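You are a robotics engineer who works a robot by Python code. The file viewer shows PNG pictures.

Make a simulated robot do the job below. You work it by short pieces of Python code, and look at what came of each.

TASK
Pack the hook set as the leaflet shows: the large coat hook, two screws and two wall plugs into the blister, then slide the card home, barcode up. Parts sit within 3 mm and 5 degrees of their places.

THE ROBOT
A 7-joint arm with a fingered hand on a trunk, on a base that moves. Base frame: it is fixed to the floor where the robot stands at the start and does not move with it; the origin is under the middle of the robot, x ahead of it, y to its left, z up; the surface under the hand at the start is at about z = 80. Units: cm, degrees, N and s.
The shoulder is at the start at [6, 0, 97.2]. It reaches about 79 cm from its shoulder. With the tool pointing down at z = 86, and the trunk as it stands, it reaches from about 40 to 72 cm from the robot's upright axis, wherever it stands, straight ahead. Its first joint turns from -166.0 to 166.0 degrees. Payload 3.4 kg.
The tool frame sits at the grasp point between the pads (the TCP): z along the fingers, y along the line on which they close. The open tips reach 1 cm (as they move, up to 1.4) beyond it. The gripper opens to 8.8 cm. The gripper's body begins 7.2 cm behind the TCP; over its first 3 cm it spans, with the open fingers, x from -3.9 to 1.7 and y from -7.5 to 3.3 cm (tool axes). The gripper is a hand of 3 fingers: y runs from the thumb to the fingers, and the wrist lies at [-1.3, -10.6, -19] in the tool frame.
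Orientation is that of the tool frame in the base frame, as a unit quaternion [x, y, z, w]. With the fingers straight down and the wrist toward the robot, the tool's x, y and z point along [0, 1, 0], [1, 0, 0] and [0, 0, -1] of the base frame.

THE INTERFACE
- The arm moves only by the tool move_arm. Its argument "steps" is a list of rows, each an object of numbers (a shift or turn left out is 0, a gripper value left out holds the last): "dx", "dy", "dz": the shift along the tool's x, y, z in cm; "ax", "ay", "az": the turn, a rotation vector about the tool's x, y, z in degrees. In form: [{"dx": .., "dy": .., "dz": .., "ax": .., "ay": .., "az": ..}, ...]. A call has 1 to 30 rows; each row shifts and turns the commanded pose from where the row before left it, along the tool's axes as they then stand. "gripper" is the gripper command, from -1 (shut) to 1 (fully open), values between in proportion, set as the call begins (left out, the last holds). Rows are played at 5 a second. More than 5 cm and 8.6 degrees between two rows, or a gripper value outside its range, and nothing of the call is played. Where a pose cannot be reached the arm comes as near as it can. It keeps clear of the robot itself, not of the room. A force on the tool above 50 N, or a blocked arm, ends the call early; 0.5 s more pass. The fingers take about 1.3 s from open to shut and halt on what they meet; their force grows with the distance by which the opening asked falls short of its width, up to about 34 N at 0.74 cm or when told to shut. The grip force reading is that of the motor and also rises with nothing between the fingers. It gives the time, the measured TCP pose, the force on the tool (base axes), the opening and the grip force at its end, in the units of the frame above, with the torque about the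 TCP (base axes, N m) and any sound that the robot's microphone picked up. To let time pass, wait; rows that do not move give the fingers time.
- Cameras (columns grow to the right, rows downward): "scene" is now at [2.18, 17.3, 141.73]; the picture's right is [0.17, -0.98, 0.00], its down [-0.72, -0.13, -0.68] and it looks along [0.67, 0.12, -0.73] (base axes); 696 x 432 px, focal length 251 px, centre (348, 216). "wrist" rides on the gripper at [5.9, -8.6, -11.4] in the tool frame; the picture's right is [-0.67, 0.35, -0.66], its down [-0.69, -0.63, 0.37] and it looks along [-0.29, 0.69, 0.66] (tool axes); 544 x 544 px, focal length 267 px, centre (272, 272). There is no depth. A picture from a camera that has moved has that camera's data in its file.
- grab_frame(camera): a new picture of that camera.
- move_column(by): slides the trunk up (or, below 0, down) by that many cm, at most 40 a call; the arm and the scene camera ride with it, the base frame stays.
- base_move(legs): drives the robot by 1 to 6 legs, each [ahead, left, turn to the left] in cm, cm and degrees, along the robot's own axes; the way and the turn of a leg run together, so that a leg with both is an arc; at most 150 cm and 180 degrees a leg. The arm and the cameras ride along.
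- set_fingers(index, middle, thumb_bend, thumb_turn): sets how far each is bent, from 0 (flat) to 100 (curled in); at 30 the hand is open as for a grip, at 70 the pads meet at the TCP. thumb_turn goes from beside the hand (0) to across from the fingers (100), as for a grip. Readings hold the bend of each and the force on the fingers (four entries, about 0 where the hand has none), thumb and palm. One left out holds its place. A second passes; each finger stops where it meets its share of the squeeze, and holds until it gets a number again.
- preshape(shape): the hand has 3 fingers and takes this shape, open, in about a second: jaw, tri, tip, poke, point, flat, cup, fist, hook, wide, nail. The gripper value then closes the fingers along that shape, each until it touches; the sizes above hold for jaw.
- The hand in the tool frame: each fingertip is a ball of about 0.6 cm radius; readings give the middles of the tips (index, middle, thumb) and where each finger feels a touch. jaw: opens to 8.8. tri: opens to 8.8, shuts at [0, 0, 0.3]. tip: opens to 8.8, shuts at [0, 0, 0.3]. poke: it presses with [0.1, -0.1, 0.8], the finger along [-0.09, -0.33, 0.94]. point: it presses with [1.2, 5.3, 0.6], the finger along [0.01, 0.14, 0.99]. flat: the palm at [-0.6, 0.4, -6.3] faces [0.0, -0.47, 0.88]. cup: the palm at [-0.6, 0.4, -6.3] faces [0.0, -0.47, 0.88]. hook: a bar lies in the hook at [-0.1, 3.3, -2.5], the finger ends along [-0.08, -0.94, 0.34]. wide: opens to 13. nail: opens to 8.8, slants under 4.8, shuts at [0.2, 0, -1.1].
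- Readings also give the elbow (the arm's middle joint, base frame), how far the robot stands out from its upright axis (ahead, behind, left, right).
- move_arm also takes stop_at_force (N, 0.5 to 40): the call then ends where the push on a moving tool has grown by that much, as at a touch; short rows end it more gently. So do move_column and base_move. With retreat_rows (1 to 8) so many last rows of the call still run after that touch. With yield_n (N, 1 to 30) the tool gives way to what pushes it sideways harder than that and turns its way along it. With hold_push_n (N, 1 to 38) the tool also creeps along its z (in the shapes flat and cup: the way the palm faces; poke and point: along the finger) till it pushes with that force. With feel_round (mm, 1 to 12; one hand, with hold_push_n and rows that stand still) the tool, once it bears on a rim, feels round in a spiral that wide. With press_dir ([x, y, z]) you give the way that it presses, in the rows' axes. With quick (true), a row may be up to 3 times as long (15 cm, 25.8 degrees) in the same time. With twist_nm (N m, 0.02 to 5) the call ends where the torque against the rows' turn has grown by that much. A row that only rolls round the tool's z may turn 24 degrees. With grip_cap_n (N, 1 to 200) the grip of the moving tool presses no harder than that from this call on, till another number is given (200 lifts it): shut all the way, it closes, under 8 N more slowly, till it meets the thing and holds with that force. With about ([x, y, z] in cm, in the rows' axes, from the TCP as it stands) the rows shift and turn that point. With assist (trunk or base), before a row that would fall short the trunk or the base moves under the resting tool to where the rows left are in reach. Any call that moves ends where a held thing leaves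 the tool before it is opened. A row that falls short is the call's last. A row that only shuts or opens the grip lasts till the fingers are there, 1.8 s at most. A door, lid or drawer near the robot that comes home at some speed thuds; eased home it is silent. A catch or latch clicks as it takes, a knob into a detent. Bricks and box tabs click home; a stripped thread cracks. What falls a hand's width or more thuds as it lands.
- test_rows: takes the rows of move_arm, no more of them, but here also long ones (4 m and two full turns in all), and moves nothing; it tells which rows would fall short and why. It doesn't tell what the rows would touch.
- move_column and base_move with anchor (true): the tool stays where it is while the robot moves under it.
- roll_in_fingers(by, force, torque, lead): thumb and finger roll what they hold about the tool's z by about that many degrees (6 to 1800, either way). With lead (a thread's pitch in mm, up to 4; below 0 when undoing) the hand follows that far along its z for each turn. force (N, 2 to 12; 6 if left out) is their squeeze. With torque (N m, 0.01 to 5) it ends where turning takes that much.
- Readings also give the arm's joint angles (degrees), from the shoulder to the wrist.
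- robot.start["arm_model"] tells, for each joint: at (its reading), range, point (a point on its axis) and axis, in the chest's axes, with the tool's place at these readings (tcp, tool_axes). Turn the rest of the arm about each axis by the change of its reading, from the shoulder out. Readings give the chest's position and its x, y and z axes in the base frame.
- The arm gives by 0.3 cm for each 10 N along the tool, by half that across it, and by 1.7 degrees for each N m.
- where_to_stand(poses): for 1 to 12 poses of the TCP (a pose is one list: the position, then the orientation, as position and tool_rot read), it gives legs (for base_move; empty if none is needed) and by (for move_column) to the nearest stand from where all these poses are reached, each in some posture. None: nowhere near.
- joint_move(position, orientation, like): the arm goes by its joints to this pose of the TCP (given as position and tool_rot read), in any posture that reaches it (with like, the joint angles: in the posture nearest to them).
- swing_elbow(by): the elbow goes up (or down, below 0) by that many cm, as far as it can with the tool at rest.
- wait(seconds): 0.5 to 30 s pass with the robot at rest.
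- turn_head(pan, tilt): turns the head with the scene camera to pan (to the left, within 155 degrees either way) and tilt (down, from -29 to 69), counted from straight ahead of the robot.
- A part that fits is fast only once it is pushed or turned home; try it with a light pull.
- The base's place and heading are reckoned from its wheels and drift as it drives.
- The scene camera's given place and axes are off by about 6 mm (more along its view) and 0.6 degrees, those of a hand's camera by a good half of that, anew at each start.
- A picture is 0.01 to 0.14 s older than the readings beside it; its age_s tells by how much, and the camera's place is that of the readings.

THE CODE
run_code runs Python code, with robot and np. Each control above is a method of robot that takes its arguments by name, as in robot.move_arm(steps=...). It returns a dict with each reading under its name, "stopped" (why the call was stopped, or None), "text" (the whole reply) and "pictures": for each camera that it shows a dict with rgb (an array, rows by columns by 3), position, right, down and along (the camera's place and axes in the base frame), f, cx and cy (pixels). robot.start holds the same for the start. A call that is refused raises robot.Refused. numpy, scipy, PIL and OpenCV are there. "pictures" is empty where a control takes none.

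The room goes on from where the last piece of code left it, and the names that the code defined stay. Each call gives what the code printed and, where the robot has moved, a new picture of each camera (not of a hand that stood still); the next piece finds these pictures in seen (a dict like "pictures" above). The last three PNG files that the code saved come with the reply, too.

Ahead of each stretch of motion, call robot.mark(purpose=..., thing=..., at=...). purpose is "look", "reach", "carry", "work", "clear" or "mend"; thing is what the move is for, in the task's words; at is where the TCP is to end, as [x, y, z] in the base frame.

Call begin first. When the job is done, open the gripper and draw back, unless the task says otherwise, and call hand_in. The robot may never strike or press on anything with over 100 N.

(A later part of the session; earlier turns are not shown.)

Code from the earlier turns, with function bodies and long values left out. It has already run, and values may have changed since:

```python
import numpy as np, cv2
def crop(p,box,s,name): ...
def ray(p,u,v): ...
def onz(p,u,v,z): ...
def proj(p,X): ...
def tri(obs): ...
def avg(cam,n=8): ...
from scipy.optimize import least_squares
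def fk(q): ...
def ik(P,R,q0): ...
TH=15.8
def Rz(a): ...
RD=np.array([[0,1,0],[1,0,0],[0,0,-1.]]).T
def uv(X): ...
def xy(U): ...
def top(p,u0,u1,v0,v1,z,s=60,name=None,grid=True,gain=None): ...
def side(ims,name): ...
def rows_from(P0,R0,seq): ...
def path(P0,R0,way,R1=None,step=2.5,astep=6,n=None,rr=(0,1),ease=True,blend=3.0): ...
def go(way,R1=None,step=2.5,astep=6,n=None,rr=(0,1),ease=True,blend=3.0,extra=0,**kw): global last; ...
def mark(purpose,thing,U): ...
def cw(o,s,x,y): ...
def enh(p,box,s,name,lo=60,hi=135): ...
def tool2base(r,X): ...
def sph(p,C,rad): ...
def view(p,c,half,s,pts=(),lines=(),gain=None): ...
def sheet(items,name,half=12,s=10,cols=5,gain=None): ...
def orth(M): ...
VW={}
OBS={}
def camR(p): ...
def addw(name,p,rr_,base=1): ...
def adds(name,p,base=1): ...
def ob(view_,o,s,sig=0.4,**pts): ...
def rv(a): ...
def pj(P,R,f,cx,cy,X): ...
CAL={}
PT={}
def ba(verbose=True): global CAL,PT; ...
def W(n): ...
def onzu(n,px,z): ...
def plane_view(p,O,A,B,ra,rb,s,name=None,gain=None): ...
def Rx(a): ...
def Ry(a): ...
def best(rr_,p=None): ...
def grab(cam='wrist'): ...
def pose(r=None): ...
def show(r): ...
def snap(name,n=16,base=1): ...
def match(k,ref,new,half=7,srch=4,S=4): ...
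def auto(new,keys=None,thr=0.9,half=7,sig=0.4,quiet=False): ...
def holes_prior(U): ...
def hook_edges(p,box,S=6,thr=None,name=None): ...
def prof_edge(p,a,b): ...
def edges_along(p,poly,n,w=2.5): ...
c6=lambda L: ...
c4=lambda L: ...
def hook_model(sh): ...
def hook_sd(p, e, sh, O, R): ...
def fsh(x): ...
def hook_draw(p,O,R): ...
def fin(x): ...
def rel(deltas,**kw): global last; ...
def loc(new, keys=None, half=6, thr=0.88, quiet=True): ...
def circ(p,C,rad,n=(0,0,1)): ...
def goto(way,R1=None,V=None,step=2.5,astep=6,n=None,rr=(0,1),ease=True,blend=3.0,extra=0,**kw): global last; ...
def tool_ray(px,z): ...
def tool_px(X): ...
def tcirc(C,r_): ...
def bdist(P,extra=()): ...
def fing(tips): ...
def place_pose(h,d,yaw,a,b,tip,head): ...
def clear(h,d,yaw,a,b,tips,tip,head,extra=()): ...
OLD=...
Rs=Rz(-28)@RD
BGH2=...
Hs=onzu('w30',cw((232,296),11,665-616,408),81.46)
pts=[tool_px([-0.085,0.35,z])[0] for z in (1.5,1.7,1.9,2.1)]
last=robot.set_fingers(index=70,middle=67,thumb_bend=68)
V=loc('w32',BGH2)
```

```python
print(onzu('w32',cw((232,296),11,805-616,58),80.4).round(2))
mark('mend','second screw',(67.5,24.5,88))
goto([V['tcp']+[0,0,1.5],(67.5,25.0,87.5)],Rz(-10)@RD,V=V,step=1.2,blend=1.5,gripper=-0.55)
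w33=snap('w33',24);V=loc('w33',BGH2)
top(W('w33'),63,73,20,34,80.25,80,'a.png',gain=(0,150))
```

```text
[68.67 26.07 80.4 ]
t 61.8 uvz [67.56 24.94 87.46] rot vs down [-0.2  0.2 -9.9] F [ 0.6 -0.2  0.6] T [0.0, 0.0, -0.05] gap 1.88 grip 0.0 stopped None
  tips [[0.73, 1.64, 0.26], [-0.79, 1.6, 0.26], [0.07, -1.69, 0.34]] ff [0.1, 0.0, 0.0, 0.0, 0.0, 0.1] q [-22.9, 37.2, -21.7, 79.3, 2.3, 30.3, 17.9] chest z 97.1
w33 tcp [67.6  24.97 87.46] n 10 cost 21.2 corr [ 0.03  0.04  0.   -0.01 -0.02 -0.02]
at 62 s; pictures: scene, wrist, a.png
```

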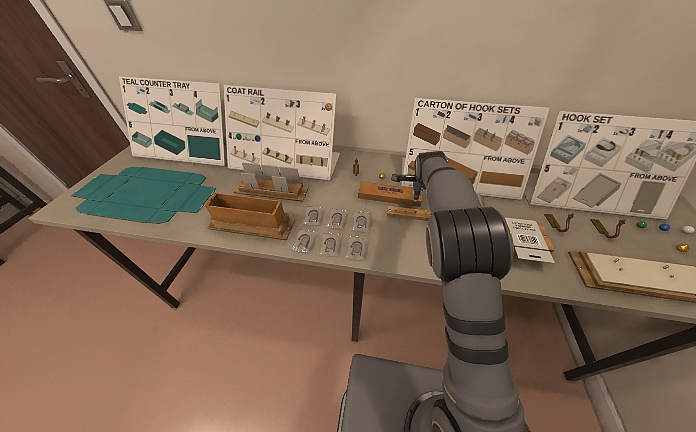

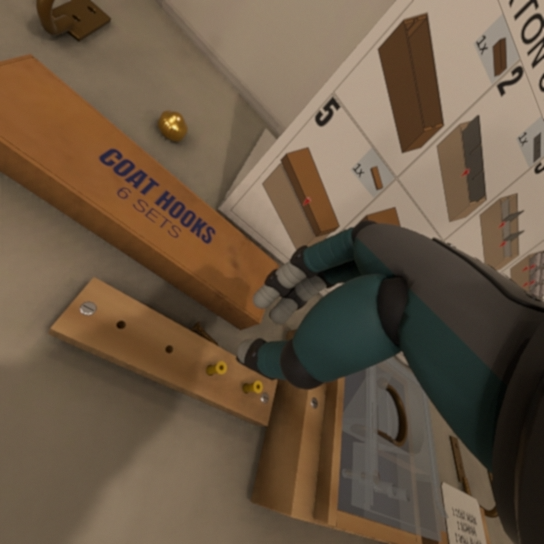

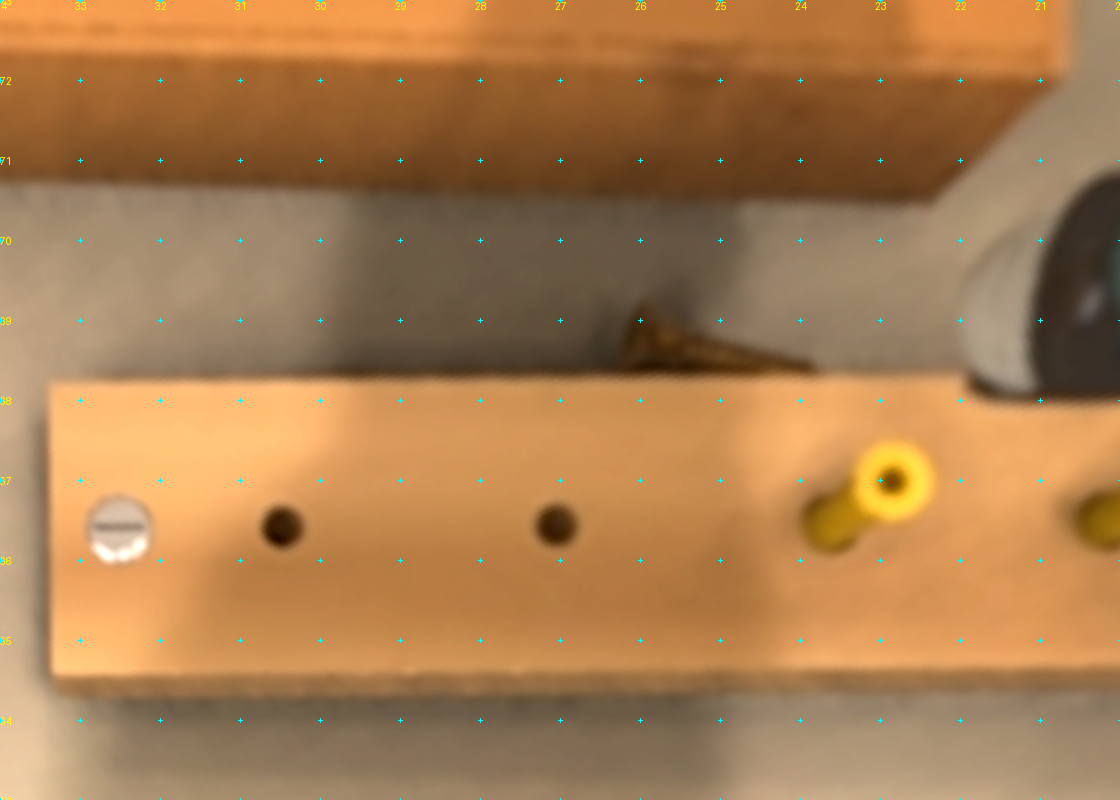

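```python
side([top(W('w11'),54,74,28,46,80.05,32,gain=(20,190)),top(W('w3'),54,74,28,46,80.05,32,gain=(20,190))],'a.png')
top(W('w33'),66,72,22,28,80.3,170,'b.png',gain=(10,110))
for k in ('lidNL','lidNLb','lidNR','lidNRb','hoFL','hoNL','hoFR'): print(k,PT[k].round(2))
```

```text
lidNL [71.01 43.98 82.72]
lidNLb [71.12 44.08 80.2 ]
lidNR [70.45 22.29 82.74]
lidNRb [70.52 22.21 80.21]
hoFL [67.67 33.29 81.53]
hoNL [64.31 33.25 81.47]
hoFR [67.81 18.24 81.46]
at 62 s; pictures: a.png, b.png
```

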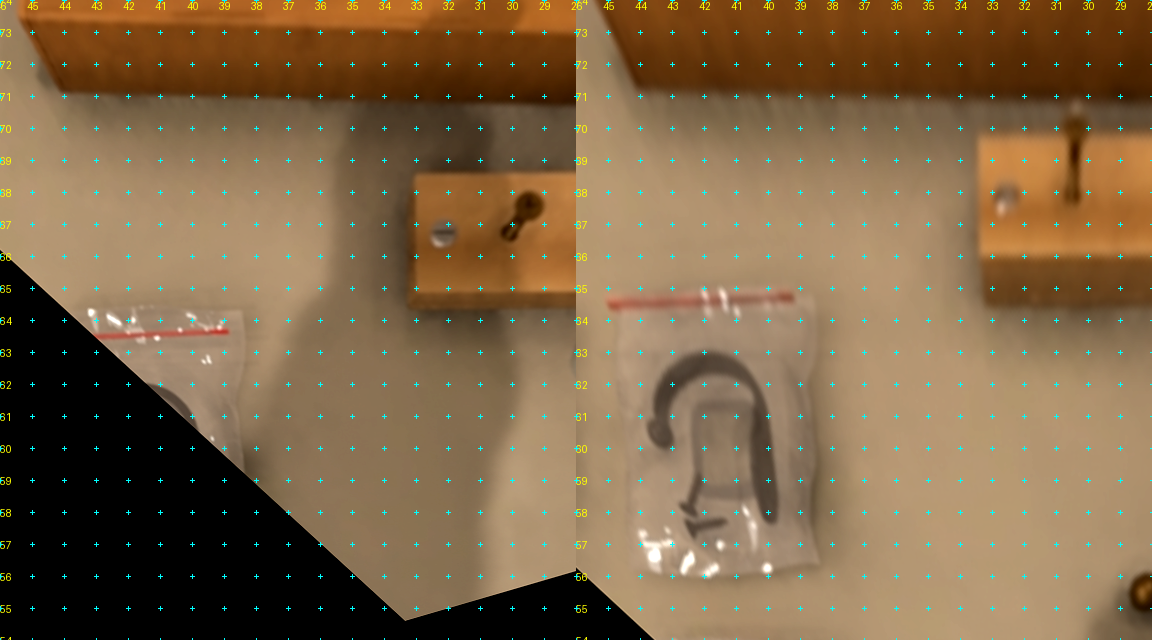

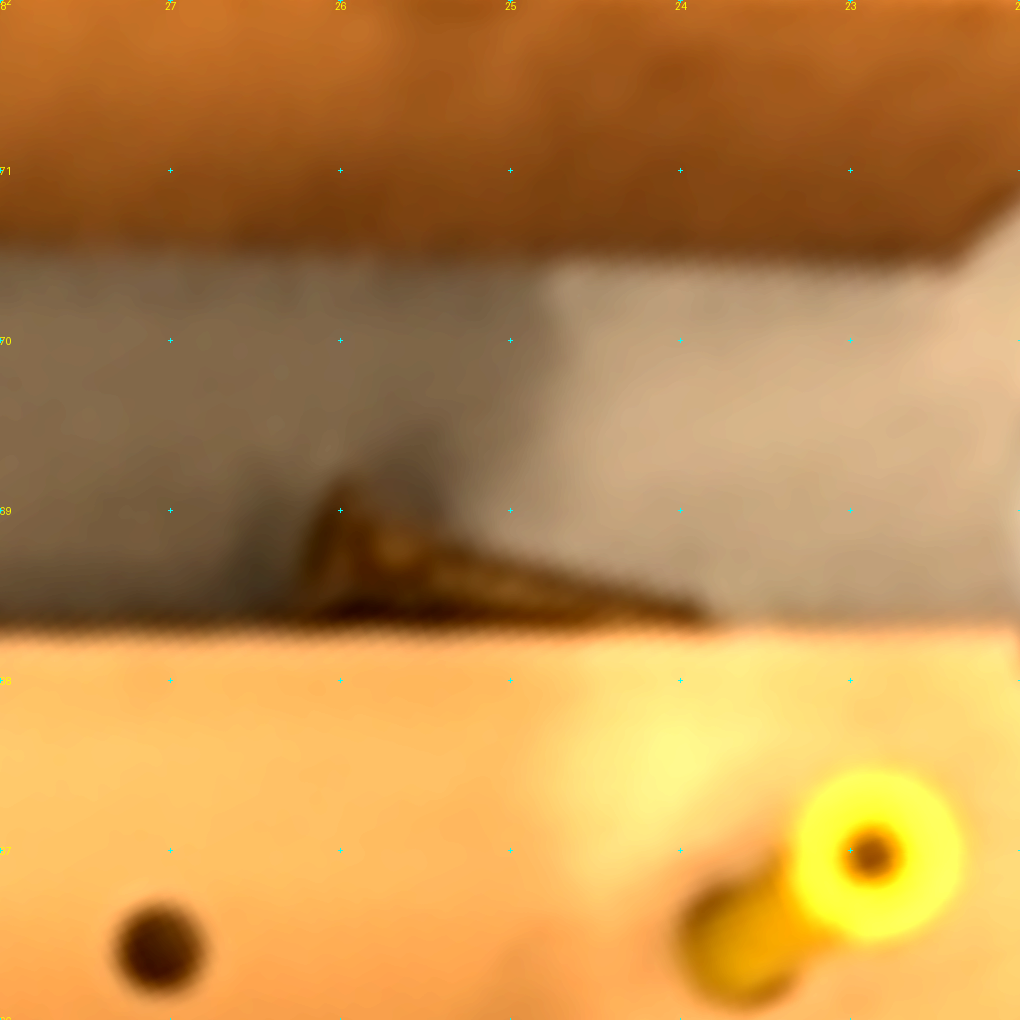

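```python
def ikseq(st,poses,q0=None,zc=97.13):
    q=np.array(q0 if q0 is not None else last['joint angles'],float);prev=None
    for n,U,R in poses:
        P=np.array(U,float)-[st[0],st[1],zc]
        if prev is None: p_,R_,_=fk(q);prev=(p_,R_)
        for Pi,Ri in path(prev[0],prev[1],[P],R,n=8,ease=False): q,e=ik(Pi,Ri,q)
        prev=(P,R);pts=fk(q)[2]
        print('  %-10s'%n,q.round(0),round(e,2),'elbow',(pts[3]+[st[0],st[1],zc]).round(0),'wrist',(pts[5]+[st[0],st[1],zc]).round(0))
Rins=Ry(-57)@Rz(90)@RD
PL=[('roll',(68.5,28,81.3),Rz(-90)@RD),('drag',(69.2,35.5,81),Rz(-90)@RD),('open',(60,35,81),Rz(10)@RD),('pick',(61,35,81),Rz(20)@Ry(-25)@Rz(-90)@RD),('mid',(60,20,93),RD),('ins',(63,10.8,87.5),Rins),('mid',(62,15,93),RD),('p1',(66,24,83),Rs),('h4',(63,6.8,87.5),Rz(30)@RD)]
for st in [(11,24),(13,26),(13,20)]:
    print(st);ikseq(st,PL)
print(uv(last['chest position']))
```

```text
(11, 24)
  roll       [-42.  62. -49.  63.   6.  74.  98.] 0.0 elbow [ 37.  38. 107.] wrist [ 67.  39. 100.]
  drag       [-41.  70. -47.  44.   8.  87. 105.] 0.0 elbow [ 38.  39. 104.] wrist [ 68.  46. 100.]
  open       [-17.  17.  -3. 122. -20.   4.  23.] 0.0 elbow [ 27.  27. 121.] wrist [ 50.  32. 100.]
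  pick       [-89.  56. -73. 116.  23.  28.  94.] 0.0 elbow [ 21.  46. 111.] wrist [49. 42. 98.]
  mid        [-66.   1. -76. 117.  16.  27. -21.] 0.0 elbow [ 21.  24. 123.] wrist [ 49.  19. 112.]
  ins        [ -82.  -77.  -95.  109.  -22.   35. -135.] 0.0 elbow [ 17.  -2. 103.] wrist [48.  0. 99.]
  mid        [-114.  -11. -127.  109.    2.   28.  -17.] 0.0 elbow [ 22.  19. 122.] wrist [ 51.  14. 112.]
  p1         [-157.  -27. -147.  108.  -69.   35.   86.] 0.0 elbow [ 31.  20. 119.] wrist [ 56.  28. 102.]
  h4         [-97. -63. -97.  91. -43.  51. -34.] 0.0 elbow [ 23.   1. 109.] wrist [ 54.   0. 106.]
(13, 26)
  roll       [-45.  58. -52.  74.   6.  68.  97.] 0.0 elbow [ 37.  41. 109.] wrist [ 67.  39. 100.]
  drag       [-47.  64. -49.  60.   8.  79. 103.] 0.0 elbow [ 38.  42. 107.] wrist [ 68.  46. 100.]
  open       [ -9.  13.   2. 128. -24.   3.  24.] 0.01 elbow [ 28.  27. 122.] wrist [ 50.  32. 100.]
  pick       [-93.  56. -76. 123.  29.  25.  87.] 0.0 elbow [ 21.  48. 111.] wrist [49. 42. 98.]
  mid        [-119.    4. -134.  121.   25.   28.  -32.] 0.0 elbow [ 21.  27. 123.] wrist [ 49.  19. 112.]
  ins        [ -83.  -53. -111.  110.   25.   39. -172.] 0.0 elbow [ 20.   4. 112.] wrist [48.  0. 99.]
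  mid        [-110.   -7. -128.  113.   14.   29.  -30.] 0.0 elbow [ 23.  22. 123.] wrist [ 51.  14. 112.]
  p1         [-154.  -23. -147.  113.  -70.   31.   86.] 0.0 elbow [ 31.  22. 120.] wrist [ 56.  28. 102.]
  h4         [-92. -64. -96.  92. -43.  52. -37.] 0.0 elbow [ 23.   3. 108.] wrist [ 54.   0. 106.]
(13, 20)
  roll       [-48.  61. -50.  66.   6.  76. 102.] 0.0 elbow [ 37.  36. 108.] wrist [ 67.  39. 100.]
  drag       [-45.  70. -47.  44.   9.  89. 108.] 0.0 elbow [ 39.  36. 104.] wrist [ 68.  46. 100.]
  open       [-41.  16. -21. 124. -24.   5.  36.] 0.0 elbow [ 28.  26. 121.] wrist [ 50.  32. 100.]
  pick       [-94.  55. -71. 115.  15.  32. 106.] 0.0 elbow [ 21.  42. 111.] wrist [49. 42. 98.]
  mid        [-131.    7. -135.  122.   15.   26.  -15.] 0.0 elbow [ 20.  22. 123.] wrist [ 49.  19. 112.]
  ins        [ -83.  -52. -105.  120.   27.   29. -172.] 0.0 elbow [ 20.  -1. 112.] wrist [48.  0. 99.]
  mid        [-66.   4. -79. 116.  22.  28. -28.] 0.0 elbow [ 23.  21. 123.] wrist [ 51.  14. 112.]
  p1         [-69.  44. -70. 111.  41.  24.  11.] 0.0 elbow [ 29.  37. 115.] wrist [ 56.  28. 102.]
  h4         [ -1.  25. -36. 102.  61.  55. -96.] 0.0 elbow [ 32.  18. 120.] wrist [ 54.   0. 106.]
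[ 3.94113143 18.84906319 97.1       ]
at 62 s; pictures: none, as the robot has not moved
```

```python
mark('mend','second screw',(67.6,25,87.5))
last=robot.base_move(legs=[[8,5,0]],anchor=True);show(last);print(last['robot x, y, heading'])
last=robot.preshape(shape='tip');show(last)
w34=snap('w34',24)
def locfree(new,keys,srch=9):
    V=VW[new]
    for it in range(3):
        o=[];X=[]
        for k in keys:
            refs=[v for v in OBS[k] if VW[v]['kind']=='w' and v!=new and VW[v]['base']!=0]
            if not refs: continue
            Xk=xy(PT[k]);dn=W(new)['position']-Xk;dn/=np.linalg.norm(dn)
            ref=min(refs,key=lambda v:-((W(v)['position']-Xk)@dn)/np.linalg.norm(W(v)['position']-Xk))
            m=match(k,ref,new,6,srch if it==0 else 3)
            if m and m[2]>0.9: o.append(m[0]);X.append(Xk)
        o=np.array(o);X=np.array(X)
        def f(x):
            R=rv(x[3:])@V['R'];P=V['P']+x[:3]
            return np.r_[((pj(P+R@CAL['M'],R@CAL['C'],267.3,272,272,X)-o)/0.4).ravel(),x/np.array([.6,.6,.08,.08,.08,.5])]
        s=least_squares(f,np.zeros(6),loss='soft_l1');R=rv(s.x[3:])@V['R'];P=V['P']+s.x[:3]
        q=V['c'];q['position']=P+R@CAL['M'];q['right'],q['down'],q['along']=(R@CAL['C']).T;V['tcp']=uv(P);V['Rt']=Rz(-TH)@R
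    print(new,V['tcp'].round(2),len(o),round(s.cost,1),s.x.round(2),np.sqrt(np.diag(np.linalg.inv(s.jac.T@s.jac))).round(2));return s.x
BGH3=['lidNL','lidFL','hoSL','hoFL','hoNL','hoSR','hoFR','p1','p2','d1','d3','jigSL','red','d2','lidNR','lidFR','cr','d5','d4']
OBS['s2'].pop('w33',None)
x34=locfree('w34',BGH3);x33=locfree('w33',BGH3)
```

```text
t 64.4 uvz [67.5  24.88 87.47] rot vs down [ -0.1   0.2 -10.1] F [ 0.1  0.4 -0.1] T [0.01, -0.03, -0.01] gap 1.88 grip 0.1 stopped None
  tips [[0.73, 1.64, 0.26], [-0.79, 1.6, 0.26], [0.07, -1.69, 0.34]] ff [0.1, 0.0, 0.0, 0.1, 0.1, 0.1] q [-22.8, 19.4, -23.6, 105.7, -0.6, 20.3, 13.5] chest z 97.15
[4.91, 26.04, 16.0]
t 65.3 uvz [67.51 24.88 87.47] rot vs down [ -0.1   0.2 -10.1] F [-0.1  1.1  0.5] T [-0.04, 0.01, 0.01] gap 7.96 grip 0.1 stopped None
  tips [[0.09, 4.68, 0.3], [-0.76, -0.3, -3.56], [-0.05, -4.86, 0.09]] ff [0.0, 0.0, 0.0, 0.0, 0.1, 0.1] q [-22.8, 19.5, -23.6, 105.6, -0.6, 20.4, 13.6] chest z 97.15
w34 [67.48 24.92 87.46] 8 11.5 [-0.04  0.03 -0.01 -0.05 -0.   -0.16] [0.03 0.02 0.03 0.08 0.07 0.08]
w33 [67.59 24.99 87.46] 8 15.1 [ 0.01  0.05  0.01 -0.03 -0.01 -0.09] [0.02 0.02 0.03 0.07 0.07 0.08]
at 69 s; pictures: scene, wrist
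```

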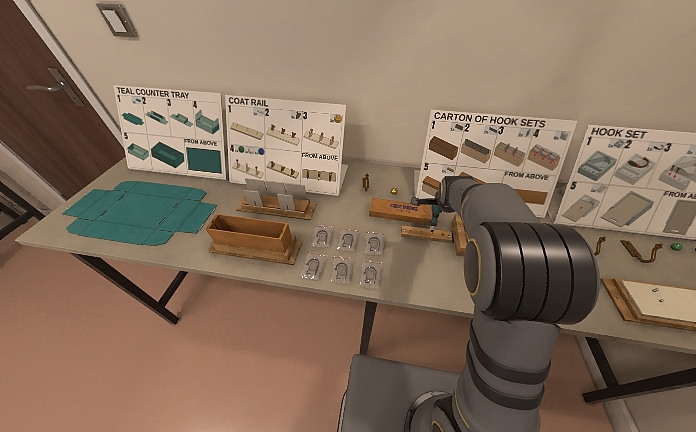

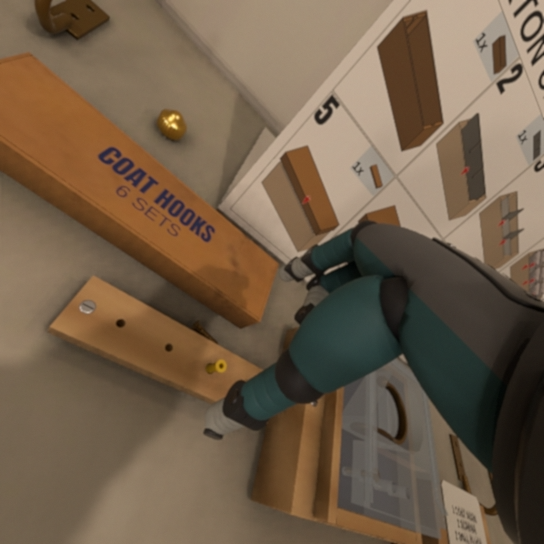

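```python
Rc=Rz(-90)@RD
mark('mend','second screw',(68.5,27.6,81.4))
goto([(68.3,27.2,86.6),(68.5,27.6,83.2)],Rc,V=VW['w34'],astep=7,rr=(0,0.62),blend=1.5,n=16,gripper=0.0)
w35=snap('w35',24)
BGC=['hoSL','hoFL','hoNL','hoSR','hoFR','p1','p2','lidNR','lidFR','jigSL','jigFL','red','d2','cr','d5','d4','d1']
V=loc('w35',BGC,thr=0.8)
print([k for k in BGC if 'w35' in OBS[k]])
top(W('w35'),63,73,20,34,80.3,80,'a.png',gain=(0,150))
```

```text
Traceback (most recent call last):
  File "code64", line 4, in <module>
    goto([(68.3,27.2,86.6),(68.5,27.6,83.2)],Rc,V=VW['w34'],astep=7,rr=(0,0.62),blend=1.5,n=16,gripper=0.0)
    ~~~~^^^^^^^^^^^^^^^^^^^^^^^^^^^^^^^^^^^^^^^^^^^^^^^^^^^^^^^^^^^^^^^^^^^^^^^^^^^^^^^^^^^^^^^^^^^^^^^^^^^
  File "code33", line 6, in goto
    last=robot.move_arm(steps=rows,**kw); show(last); return last
Refused: row 5 steps farther than a row can; nothing moved
at 69 s; pictures: scene, wrist
```

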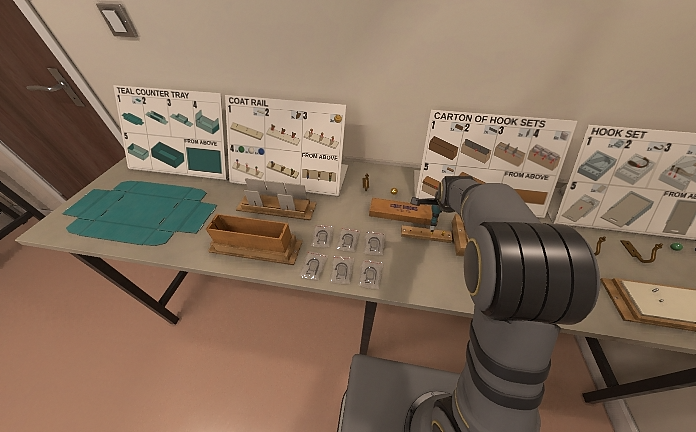

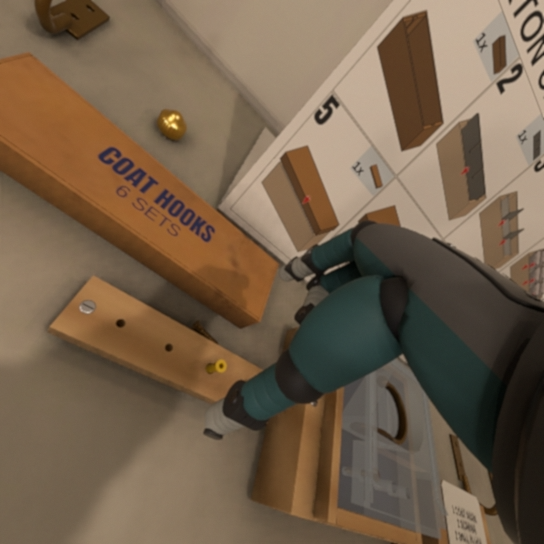

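```python
goto([(68.3,27.2,86.6),(68.5,27.6,83.2)],Rc,V=VW['w34'],rr=(0,0.68),blend=1.5,n=19,gripper=0.0)
w35=snap('w35',24)
BGC=['hoSL','hoFL','hoNL','hoSR','hoFR','p1','p2','lidNR','lidFR','jigSL','jigFL','red','d2','cr','d5','d4','d1']
V=loc('w35',BGC,thr=0.8)
print([k for k in BGC if 'w35' in OBS[k]])
top(W('w35'),63,73,20,34,80.3,80,'a.png',gain=(0,150))
```

```text
t 74.8 uvz [68.63 27.62 83.16] rot vs down [  0.1  -0.3 -89.7] F [ 0.5 -0.5  0.7] T [0.0, -0.02, 0.01] gap 4.48 grip 0.1 stopped None
  tips [[0.04, 2.76, 0.36], [-0.84, -0.36, -4.0], [0.01, -2.93, 0.31]] ff [0.0, 0.1, 0.0, 0.1, 0.0, 0.0] q [-42.8, 58.0, -49.1, 66.7, 3.4, 73.5, 97.8] chest z 97.15
w35 tcp [68.54 27.57 83.18] n 8 cost 46.5 corr [-0.07 -0.07  0.02 -0.03 -0.01  0.04]
['lidNR', 'lidFR', 'red', 'd2', 'cr', 'd5', 'd4', 'd1']
at 75 s; pictures: scene, wrist, a.png
```

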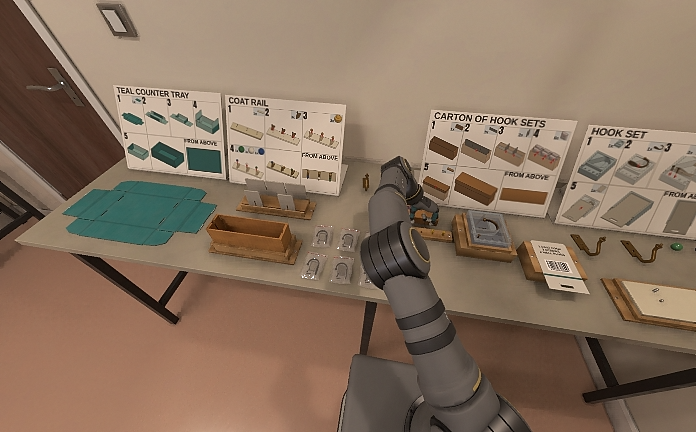

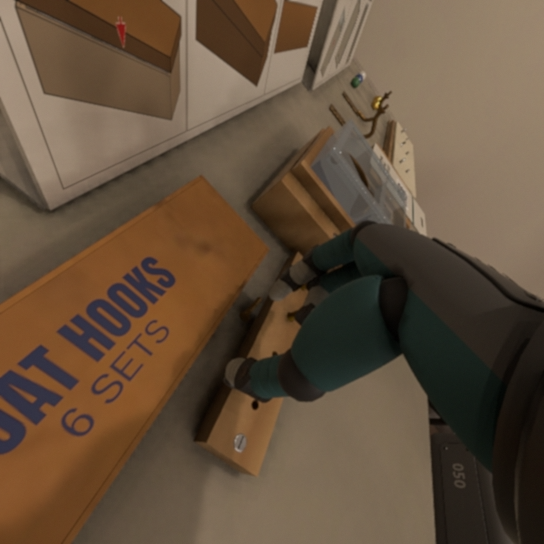

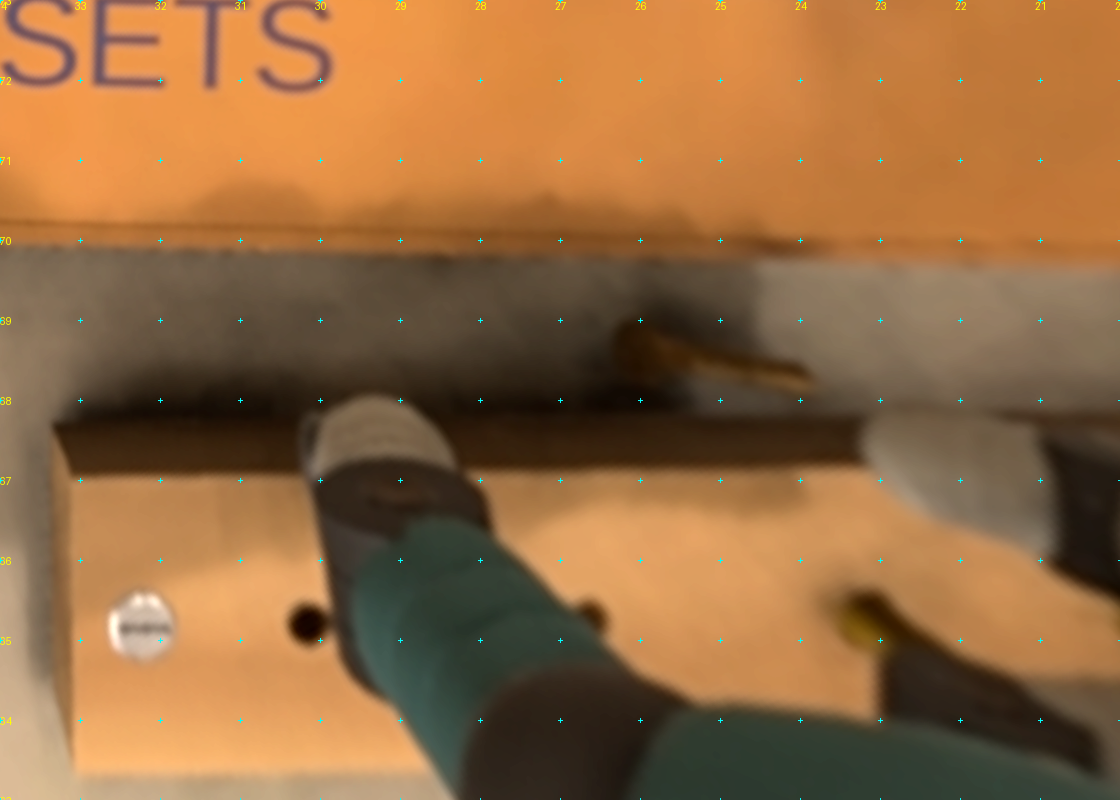

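```python
def top2px(n,box,z,s,x,y):
    u=box[1]-y/s;v=box[3]-x/s;return proj(W(n),xy((u,v,z)))[0]
B35=(63,73,20,34)
for k,(x,y) in dict(hoSL=(142,627),o1=(309,623),hoFL=(72,476),hoNL=(76,773),hoFLb=(53,424)).items():
    q=top2px('w35',B35,80.3,80,x,y);OBS.setdefault(k,{})['w35']=(q[0],q[1],0.5)
for k,(x,y) in dict(hoSL=(119,529),o1=(282,526),o2=(556,525),hoFL=(48,381),hoNL=(52,676)).items():
    q=top2px('w33',(63,73,20,34),80.25,80,x,y);OBS.setdefault(k,{})['w33']=(q[0],q[1],0.5)
ob('w19',(205,280),12,o1=(288,688));ob('w30',(232,296),11,o2=(49,408))
for n in list(VW):
    if n in ('w10','w15','w21','w22','w23','w24','w25','w26','w28','w29','w31','w32','w34'):
        OLD[n]=VW.pop(n)
        for k in OBS: OBS[k].pop(n,None)
for n in ('w27','w30','w33'): OBS['s2'].pop(n,None)
for k in ('red','d2','cr','d5','d4','d1','lidNR','lidFR'): OBS[k].pop('w35',None)
ob('w35',(0,0),1,0.7,lidNR=(267,248),lidFR=(202,175))
ba(['hoFL','hoNL','hoFR','hoSL','o1','o2','lidNR','lidNRb','lidNLb','h2','p1','p2'])
q=OBS['hoFLb']['w35'];o,d=ray(W('w35'),q[0],q[1]);o=uv(o);d=uv(d);t=np.dot(PT['hoFL'][:2]-o[:2],d[:2])/np.dot(d[:2],d[:2]);print('table z',o+d*t)
top(W('w35'),66.5,71,22.5,27.5,80.3,200,'a.png',gain=(5,110))
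```

```text
cost 135.2 mount [  5.99  -8.2  -11.17] [0.04 0.04 0.05] rot [ 0.27 -0.19  0.1 ] scene [ 0.13  0.17 -0.04 -0.23 -0.04  0.07] base [0.06 0.12 0.14]
tip err [[-0.4, -0.4], [-0.1, -0.2], [0.7, 0.6], [0.0, 0.1], [-0.1, 0.3], [1.1, 1.5]]
w0 tcp [ 45.91 -21.8  108.62] d [ 0.01  0.   -0.01 -0.   -0.   -0.01] {}
w1 tcp [ 54.1   10.09 108.64] d [-0.   -0.03  0.02  0.01 -0.01  0.03] {}
w2 tcp [61.55  9.54 93.86] d [-0.09 -0.01 -0.03 -0.01  0.03 -0.01] {}
w3 tcp [51.48 25.5  87.62] d [-0.   -0.06  0.   -0.01  0.01 -0.01] {'lidNR': [-1.1, 0.7]}
s0 tcp [  6.85  16.17 141.73] d [-0.01 -0.   -0.   -0.    0.02  0.  ] {'blFR': [-0.9, 0.2]}
s1 tcp [  6.08  35.99 141.75] d [ 0.01  0.    0.    0.01 -0.02 -0.  ] {}
w4 tcp [50.89 30.11 82.02] d [ 0.05  0.01 -0.03  0.    0.04  0.  ] {}
w6 tcp [64.84 11.38 91.86] d [ 0.01  0.05 -0.01  0.01  0.   -0.04] {}
w7 tcp [65.84 11.44 89.54] d [ 0.03 -0.04 -0.    0.01 -0.02 -0.04] {}
w8 tcp [65.9  11.64 88.01] d [-0.01  0.01  0.05  0.01 -0.02  0.03] {}
w11 tcp [66.05 30.51 86.55] d [-0.01 -0.03 -0.   -0.01 -0.    0.01] {}
w19 tcp [65.88 30.6  85.16] d [-0.01  0.05 -0.02 -0.01  0.01 -0.02] {}
w20 tcp [63.06 12.36 89.35] d [-0.    0.02  0.05  0.01  0.01  0.06] {}
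w27 tcp [65.84 27.69 84.99] d [ 0.01  0.05 -0.01 -0.01 -0.    0.01] {}
w30 tcp [65.8  27.61 84.56] d [-0.02  0.01  0.01 -0.01 -0.02 -0.06] {}
w33 tcp [67.6  24.96 87.45] d [ 0.03  0.03 -0.    0.   -0.02  0.02] {'lidNR': [-1.2, 2.8], 'hoFR': [0.5, -2.4]}
w35 tcp [68.6  27.54 83.16] d [-0.01 -0.09 -0.    0.    0.01  0.01] {'lidNR': [0.8, 2.1], 'lidFR': [-1.3, -0.2]}
lidNLb [71.08 44.01 80.22] [0.08 0.08 0.09]
lidNR [70.58 22.31 82.61] [0.04 0.03 0.06]
hoFL [67.72 33.26 81.48] [0.04 0.03 0.05]
hoNL [64.33 33.23 81.44] [0.04 0.03 0.05]
hoSL [66.01 32.47 81.43] [0.04 0.03 0.05]
p1 [66.11 24.15 82.84] [0.04 0.03 0.05]
lidNRb [70.55 22.2  80.2 ] [0.08 0.06 0.14]
p2 [66.13 20.96 82.83] [0.04 0.03 0.05]
hoFR [67.81 18.23 81.45] [0.04 0.03 0.05]
h2 [63.14 10.77 85.88] [0.06 0.03 0.09]
o1 [66.05 30.56 81.44] [0.04 0.03 0.06]
o2 [66.08 27.36 81.45] [0.07 0.06 0.14]
table z [67.71961182 33.26603062 80.18208895]
at 75 s; pictures: a.png
```

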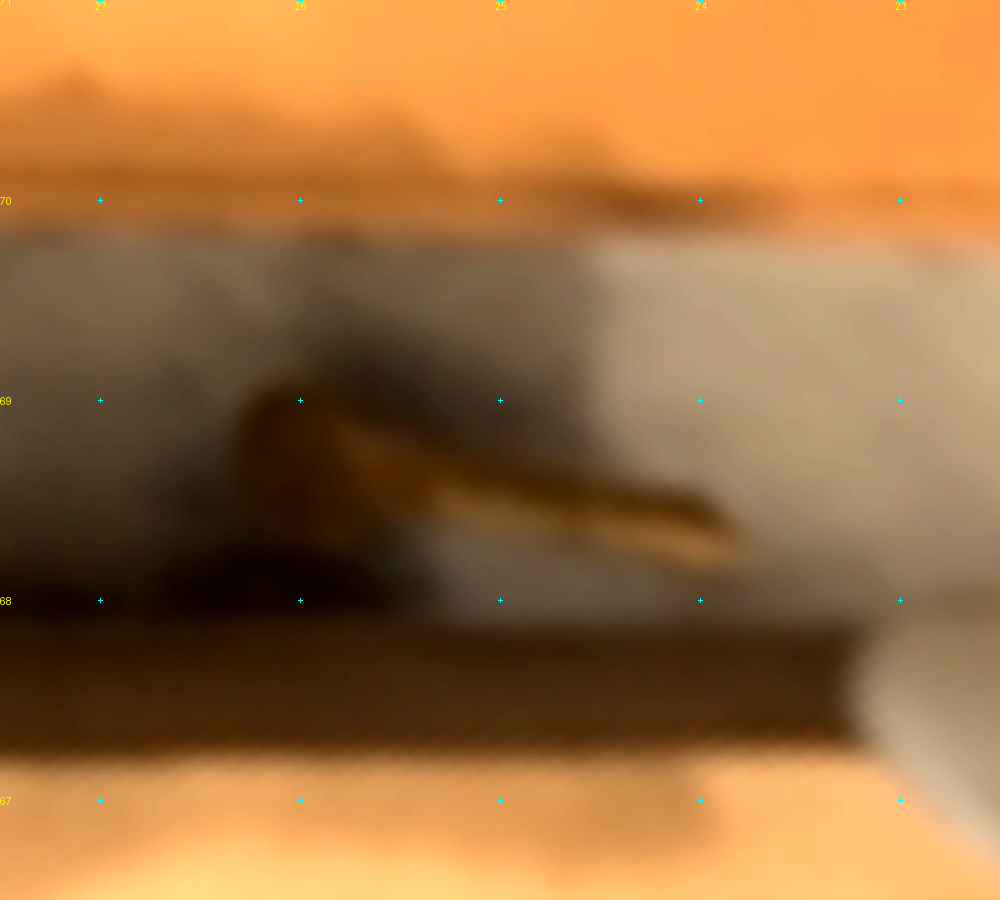

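```python
V=VW['w35']
d=np.array([68.5,27.85,81.9])-V['tcp']
rel([d*[0.6,0.6,0.4],d*[0.4,0.4,0.35],d*[0,0,0.25],(0,0,-0.2),(0,0,-0.15),(0,0,-0.12),(0,0,-0.1)],stop_at_force=1.2)
w36=snap('w36',16)
BGC=['hoSL','hoFL','hoNL','o1','lidFR','lidNR']
V=loc('w36',BGC,thr=0.8)
print((V['tcp']+np.array(last['fingertips'])@V['Rt'].T).round(2))
side([view(W('w36'),(265,310),50,6,gain=(0,150)),top(W('w36'),66.5,71.5,22.5,27.5,80.4,120,gain=(5,130))],'a.png')
```

```text
t 76.9 uvz [68.39 27.9  81.43] rot vs down [  0.1  -0.4 -89.8] F [-1.3  0.4  0.5] T [-0.06, 0.0, 0.0] gap 4.45 grip 0.0 stopped stopped in row 7: the force on the tool changed by as much as was asked; the commanded pose now lies on the row's line, as far along as the tool got
  tips [[0.04, 2.76, 0.36], [-0.84, -0.36, -4.0], [0.01, -2.93, 0.31]] ff [1.2, 0.1, 0.0, 0.0, 0.0, 0.1] q [-43.2, 59.4, -48.4, 67.6, 3.8, 71.9, 99.1] chest z 97.15
  >> touch: [[0.12, 3.07, 1.03], -, -]
  >> stopped in row 7: the force on the tool changed by as much as was asked; the commanded pose now lies on the row's line, as far along as the tool got
w36 tcp [68.42 27.84 81.44] n 5 cost 10.4 corr [ 0.04 -0.05  0.01 -0.   -0.01  0.  ]
[[68.47 25.08 81.09]
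 [67.55 28.21 85.43]
 [68.42 30.77 81.12]]
at 77 s; pictures: scene, wrist, a.png
```

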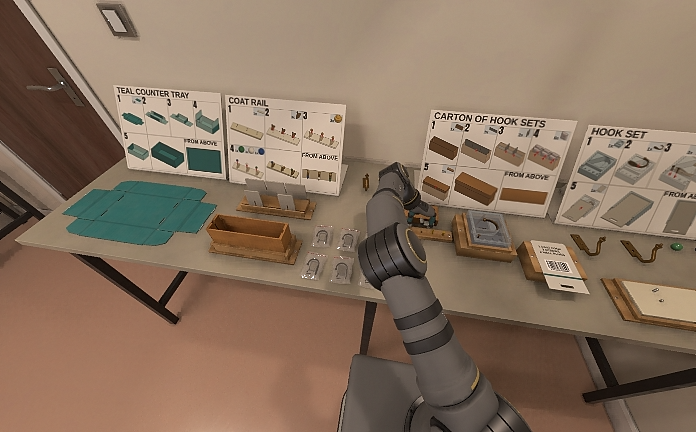

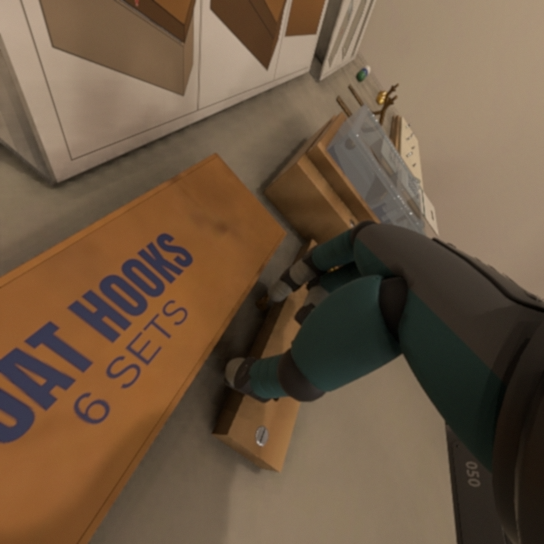

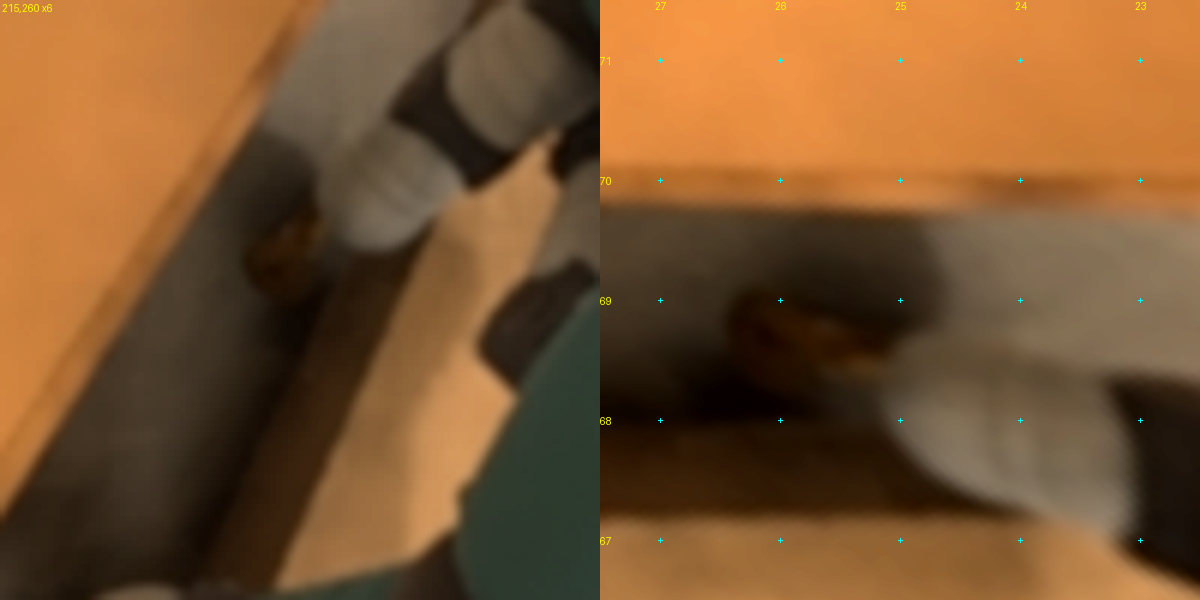

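```python
mark('mend','second screw',(69.45,27.8,81.43))
rel([(0.15,0,0),(0.25,0,0),(0.25,-0.02,0),(0.25,-0.03,0),(0.15,-0.02,0)],hold_push_n=1.5)
w37=snap('w37',16)
V=loc('w37',BGC,thr=0.8)
side([view(W('w37'),(265,310),50,6,gain=(0,150)),top(W('w37'),66.5,71.5,22.5,27.5,80.4,120,gain=(5,130))],'a.png')
```

```text
t 78.4 uvz [69.48 27.99 81.32] rot vs down [  0.1  -0.2 -89.7] F [-0.1 -0.3 -0.4] T [0.0, 0.01, 0.02] gap 4.4 grip 0.1 stopped None
  tips [[0.01, 2.8, 0.25], [-0.84, -0.36, -4.0], [0.01, -2.93, 0.31]] ff [0.1, 0.0, 0.0, 0.0, 0.0, 0.0] q [-40.8, 61.5, -47.7, 63.0, 4.3, 73.6, 98.8] chest z 97.15
w37 tcp [69.48 27.84 81.34] n 5 cost 11.7 corr [ 0.04 -0.14  0.02  0.   -0.    0.  ]
at 79 s; pictures: scene, wrist, a.png
```

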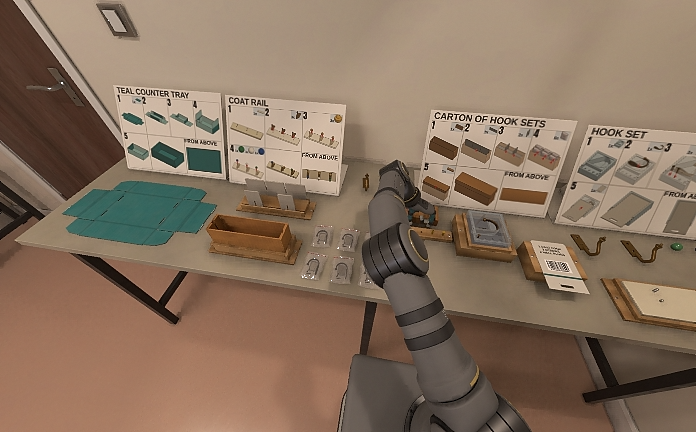

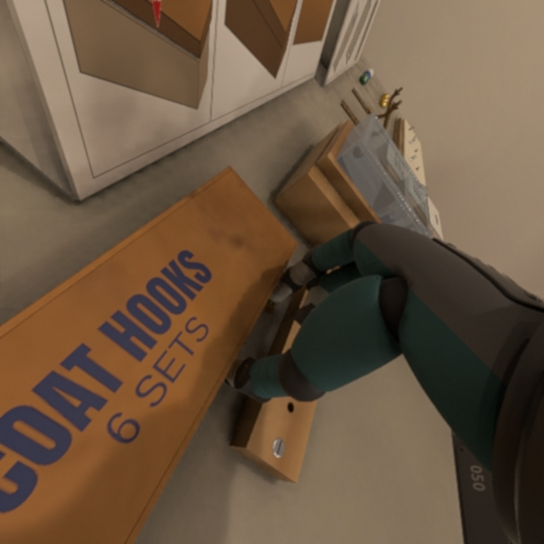

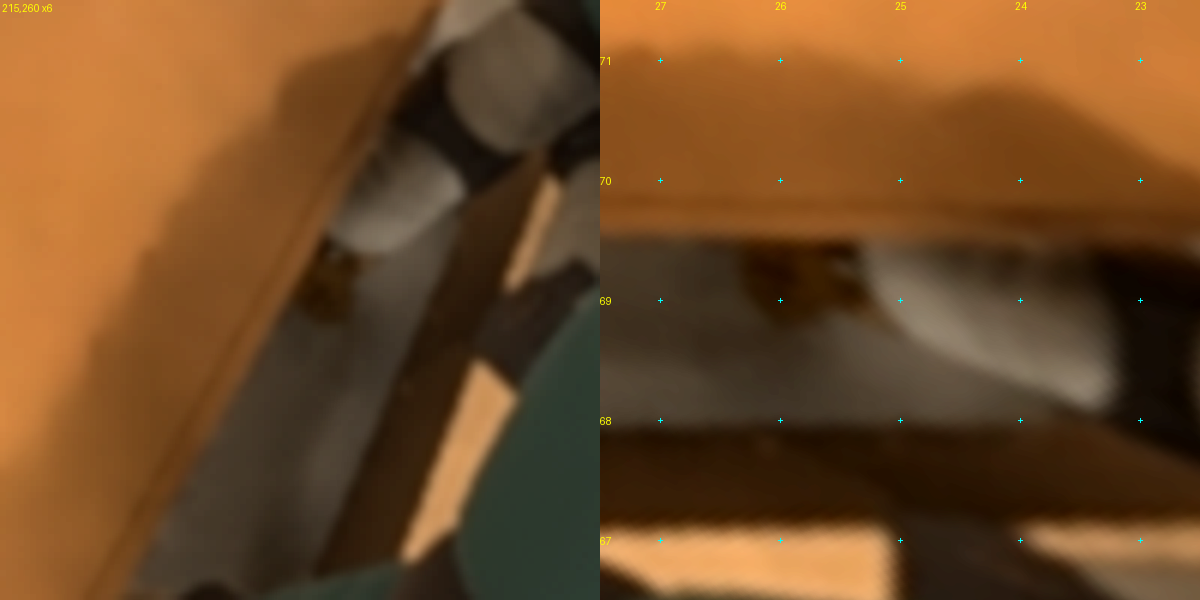

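```python
mark('mend','second screw',(69.1,26.3,81.1))
goto([V['tcp']+[0,0,1.2],(69.1,26.5,84.4)],Rc,V=V,n=4,blend=1)
last=robot.preshape(shape='tri');show(last)
w38=snap('w38',24)
V=loc('w38',BGC,thr=0.8)
top(W('w38'),66.5,71.5,22.5,27.5,80.35,200,'a.png',gain=(5,120))
```

```text
t 79.9 uvz [69.07 26.46 84.29] rot vs down [ -0.1   0.4 -90.2] F [-0.3 -0.3  0. ] T [0.0, 0.01, 0.02] gap 4.36 grip 0.1 stopped None
  tips [[0.05, 2.81, 0.44], [-0.84, -0.36, -4.0], [0.01, -2.93, 0.31]] ff [0.0, 0.0, 0.1, 0.0, 0.0, 0.0] q [-40.4, 57.5, -48.9, 64.5, 3.2, 75.2, 96.1] chest z 97.15
t 80.8 uvz [69.08 26.46 84.34] rot vs down [ -0.1   0.4 -90.2] F [-0.1  0.  -0.2] T [0.0, 0.01, 0.02] gap 8.13 grip 0.0 stopped None
  tips [[0.72, 4.73, 0.28], [-0.86, 4.69, 0.42], [0.05, -4.9, 0.2]] ff [0.0, 0.1, 0.0, 0.0, 0.0, 0.0] q [-40.4, 57.5, -48.9, 64.4, 3.2, 75.3, 96.1] chest z 97.15
w38 tcp [69.1  26.39 84.33] n 6 cost 24.6 corr [ 0.03 -0.06 -0.   -0.   -0.01  0.03]
at 84 s; pictures: scene, wrist, a.png
```

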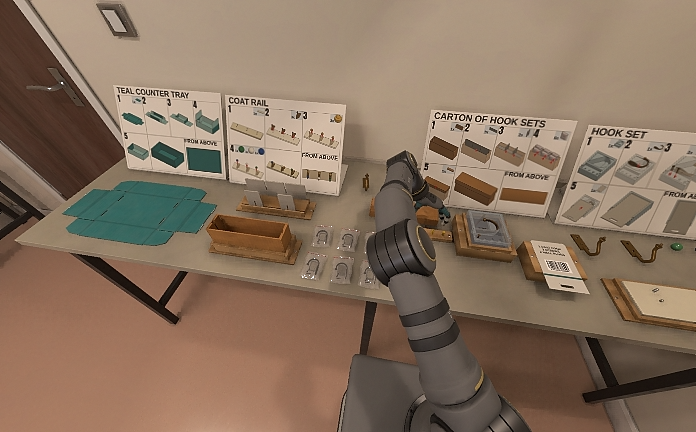

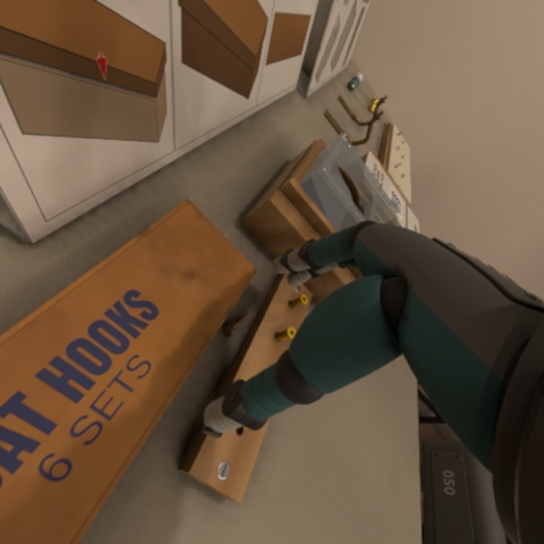

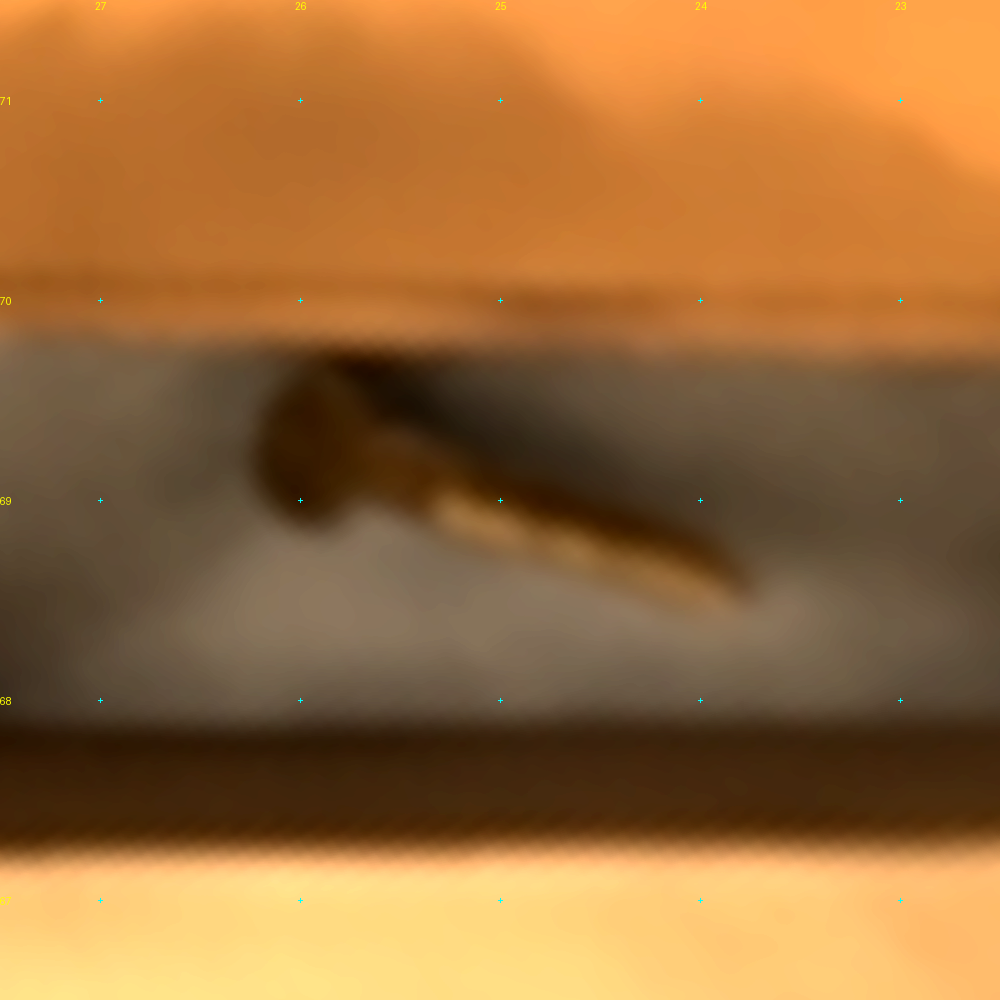

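```python
d=np.array([69.2,26.35,82.6])-V['tcp']
rel([d*0.1,d*0.15,d*0.2,d*0.2,d*0.2,d*0.15,(0,0,-0.1),(0,0,0)],gripper=-0.77)
w39=snap('w39',16);V=loc('w39',BGC,thr=0.8)
print((V['tcp']+np.array(last['fingertips'])@V['Rt'].T).round(2))
side([view(W('w39'),(265,320),50,6,gain=(0,150)),top(W('w39'),66.5,71.5,22.5,27.5,80.4,120,gain=(5,130))],'a.png')
```

```text
t 88.6 uvz [69.15 26.44 82.6 ] rot vs down [ -0.    0.4 -90.2] F [ 0.  -0.2 -0.5] T [0.01, 0.02, -0.02] gap 1.02 grip 0.0 stopped None
  tips [[0.76, 1.05, 0.36], [-0.72, 1.04, 0.29], [0.07, -0.88, 0.21]] ff [0.0, 0.0, 0.0, 0.1, 0.0, 0.0] q [-40.2, 59.2, -48.2, 64.8, 3.7, 73.6, 97.1] chest z 97.15
w39 tcp [69.18 26.45 82.56] n 5 cost 13.5 corr [ 0.03  0.01 -0.04 -0.01 -0.01  0.04]
[[69.93 25.4  82.19]
 [68.45 25.41 82.27]
 [69.25 27.33 82.35]]
at 89 s; pictures: scene, wrist, a.png
```

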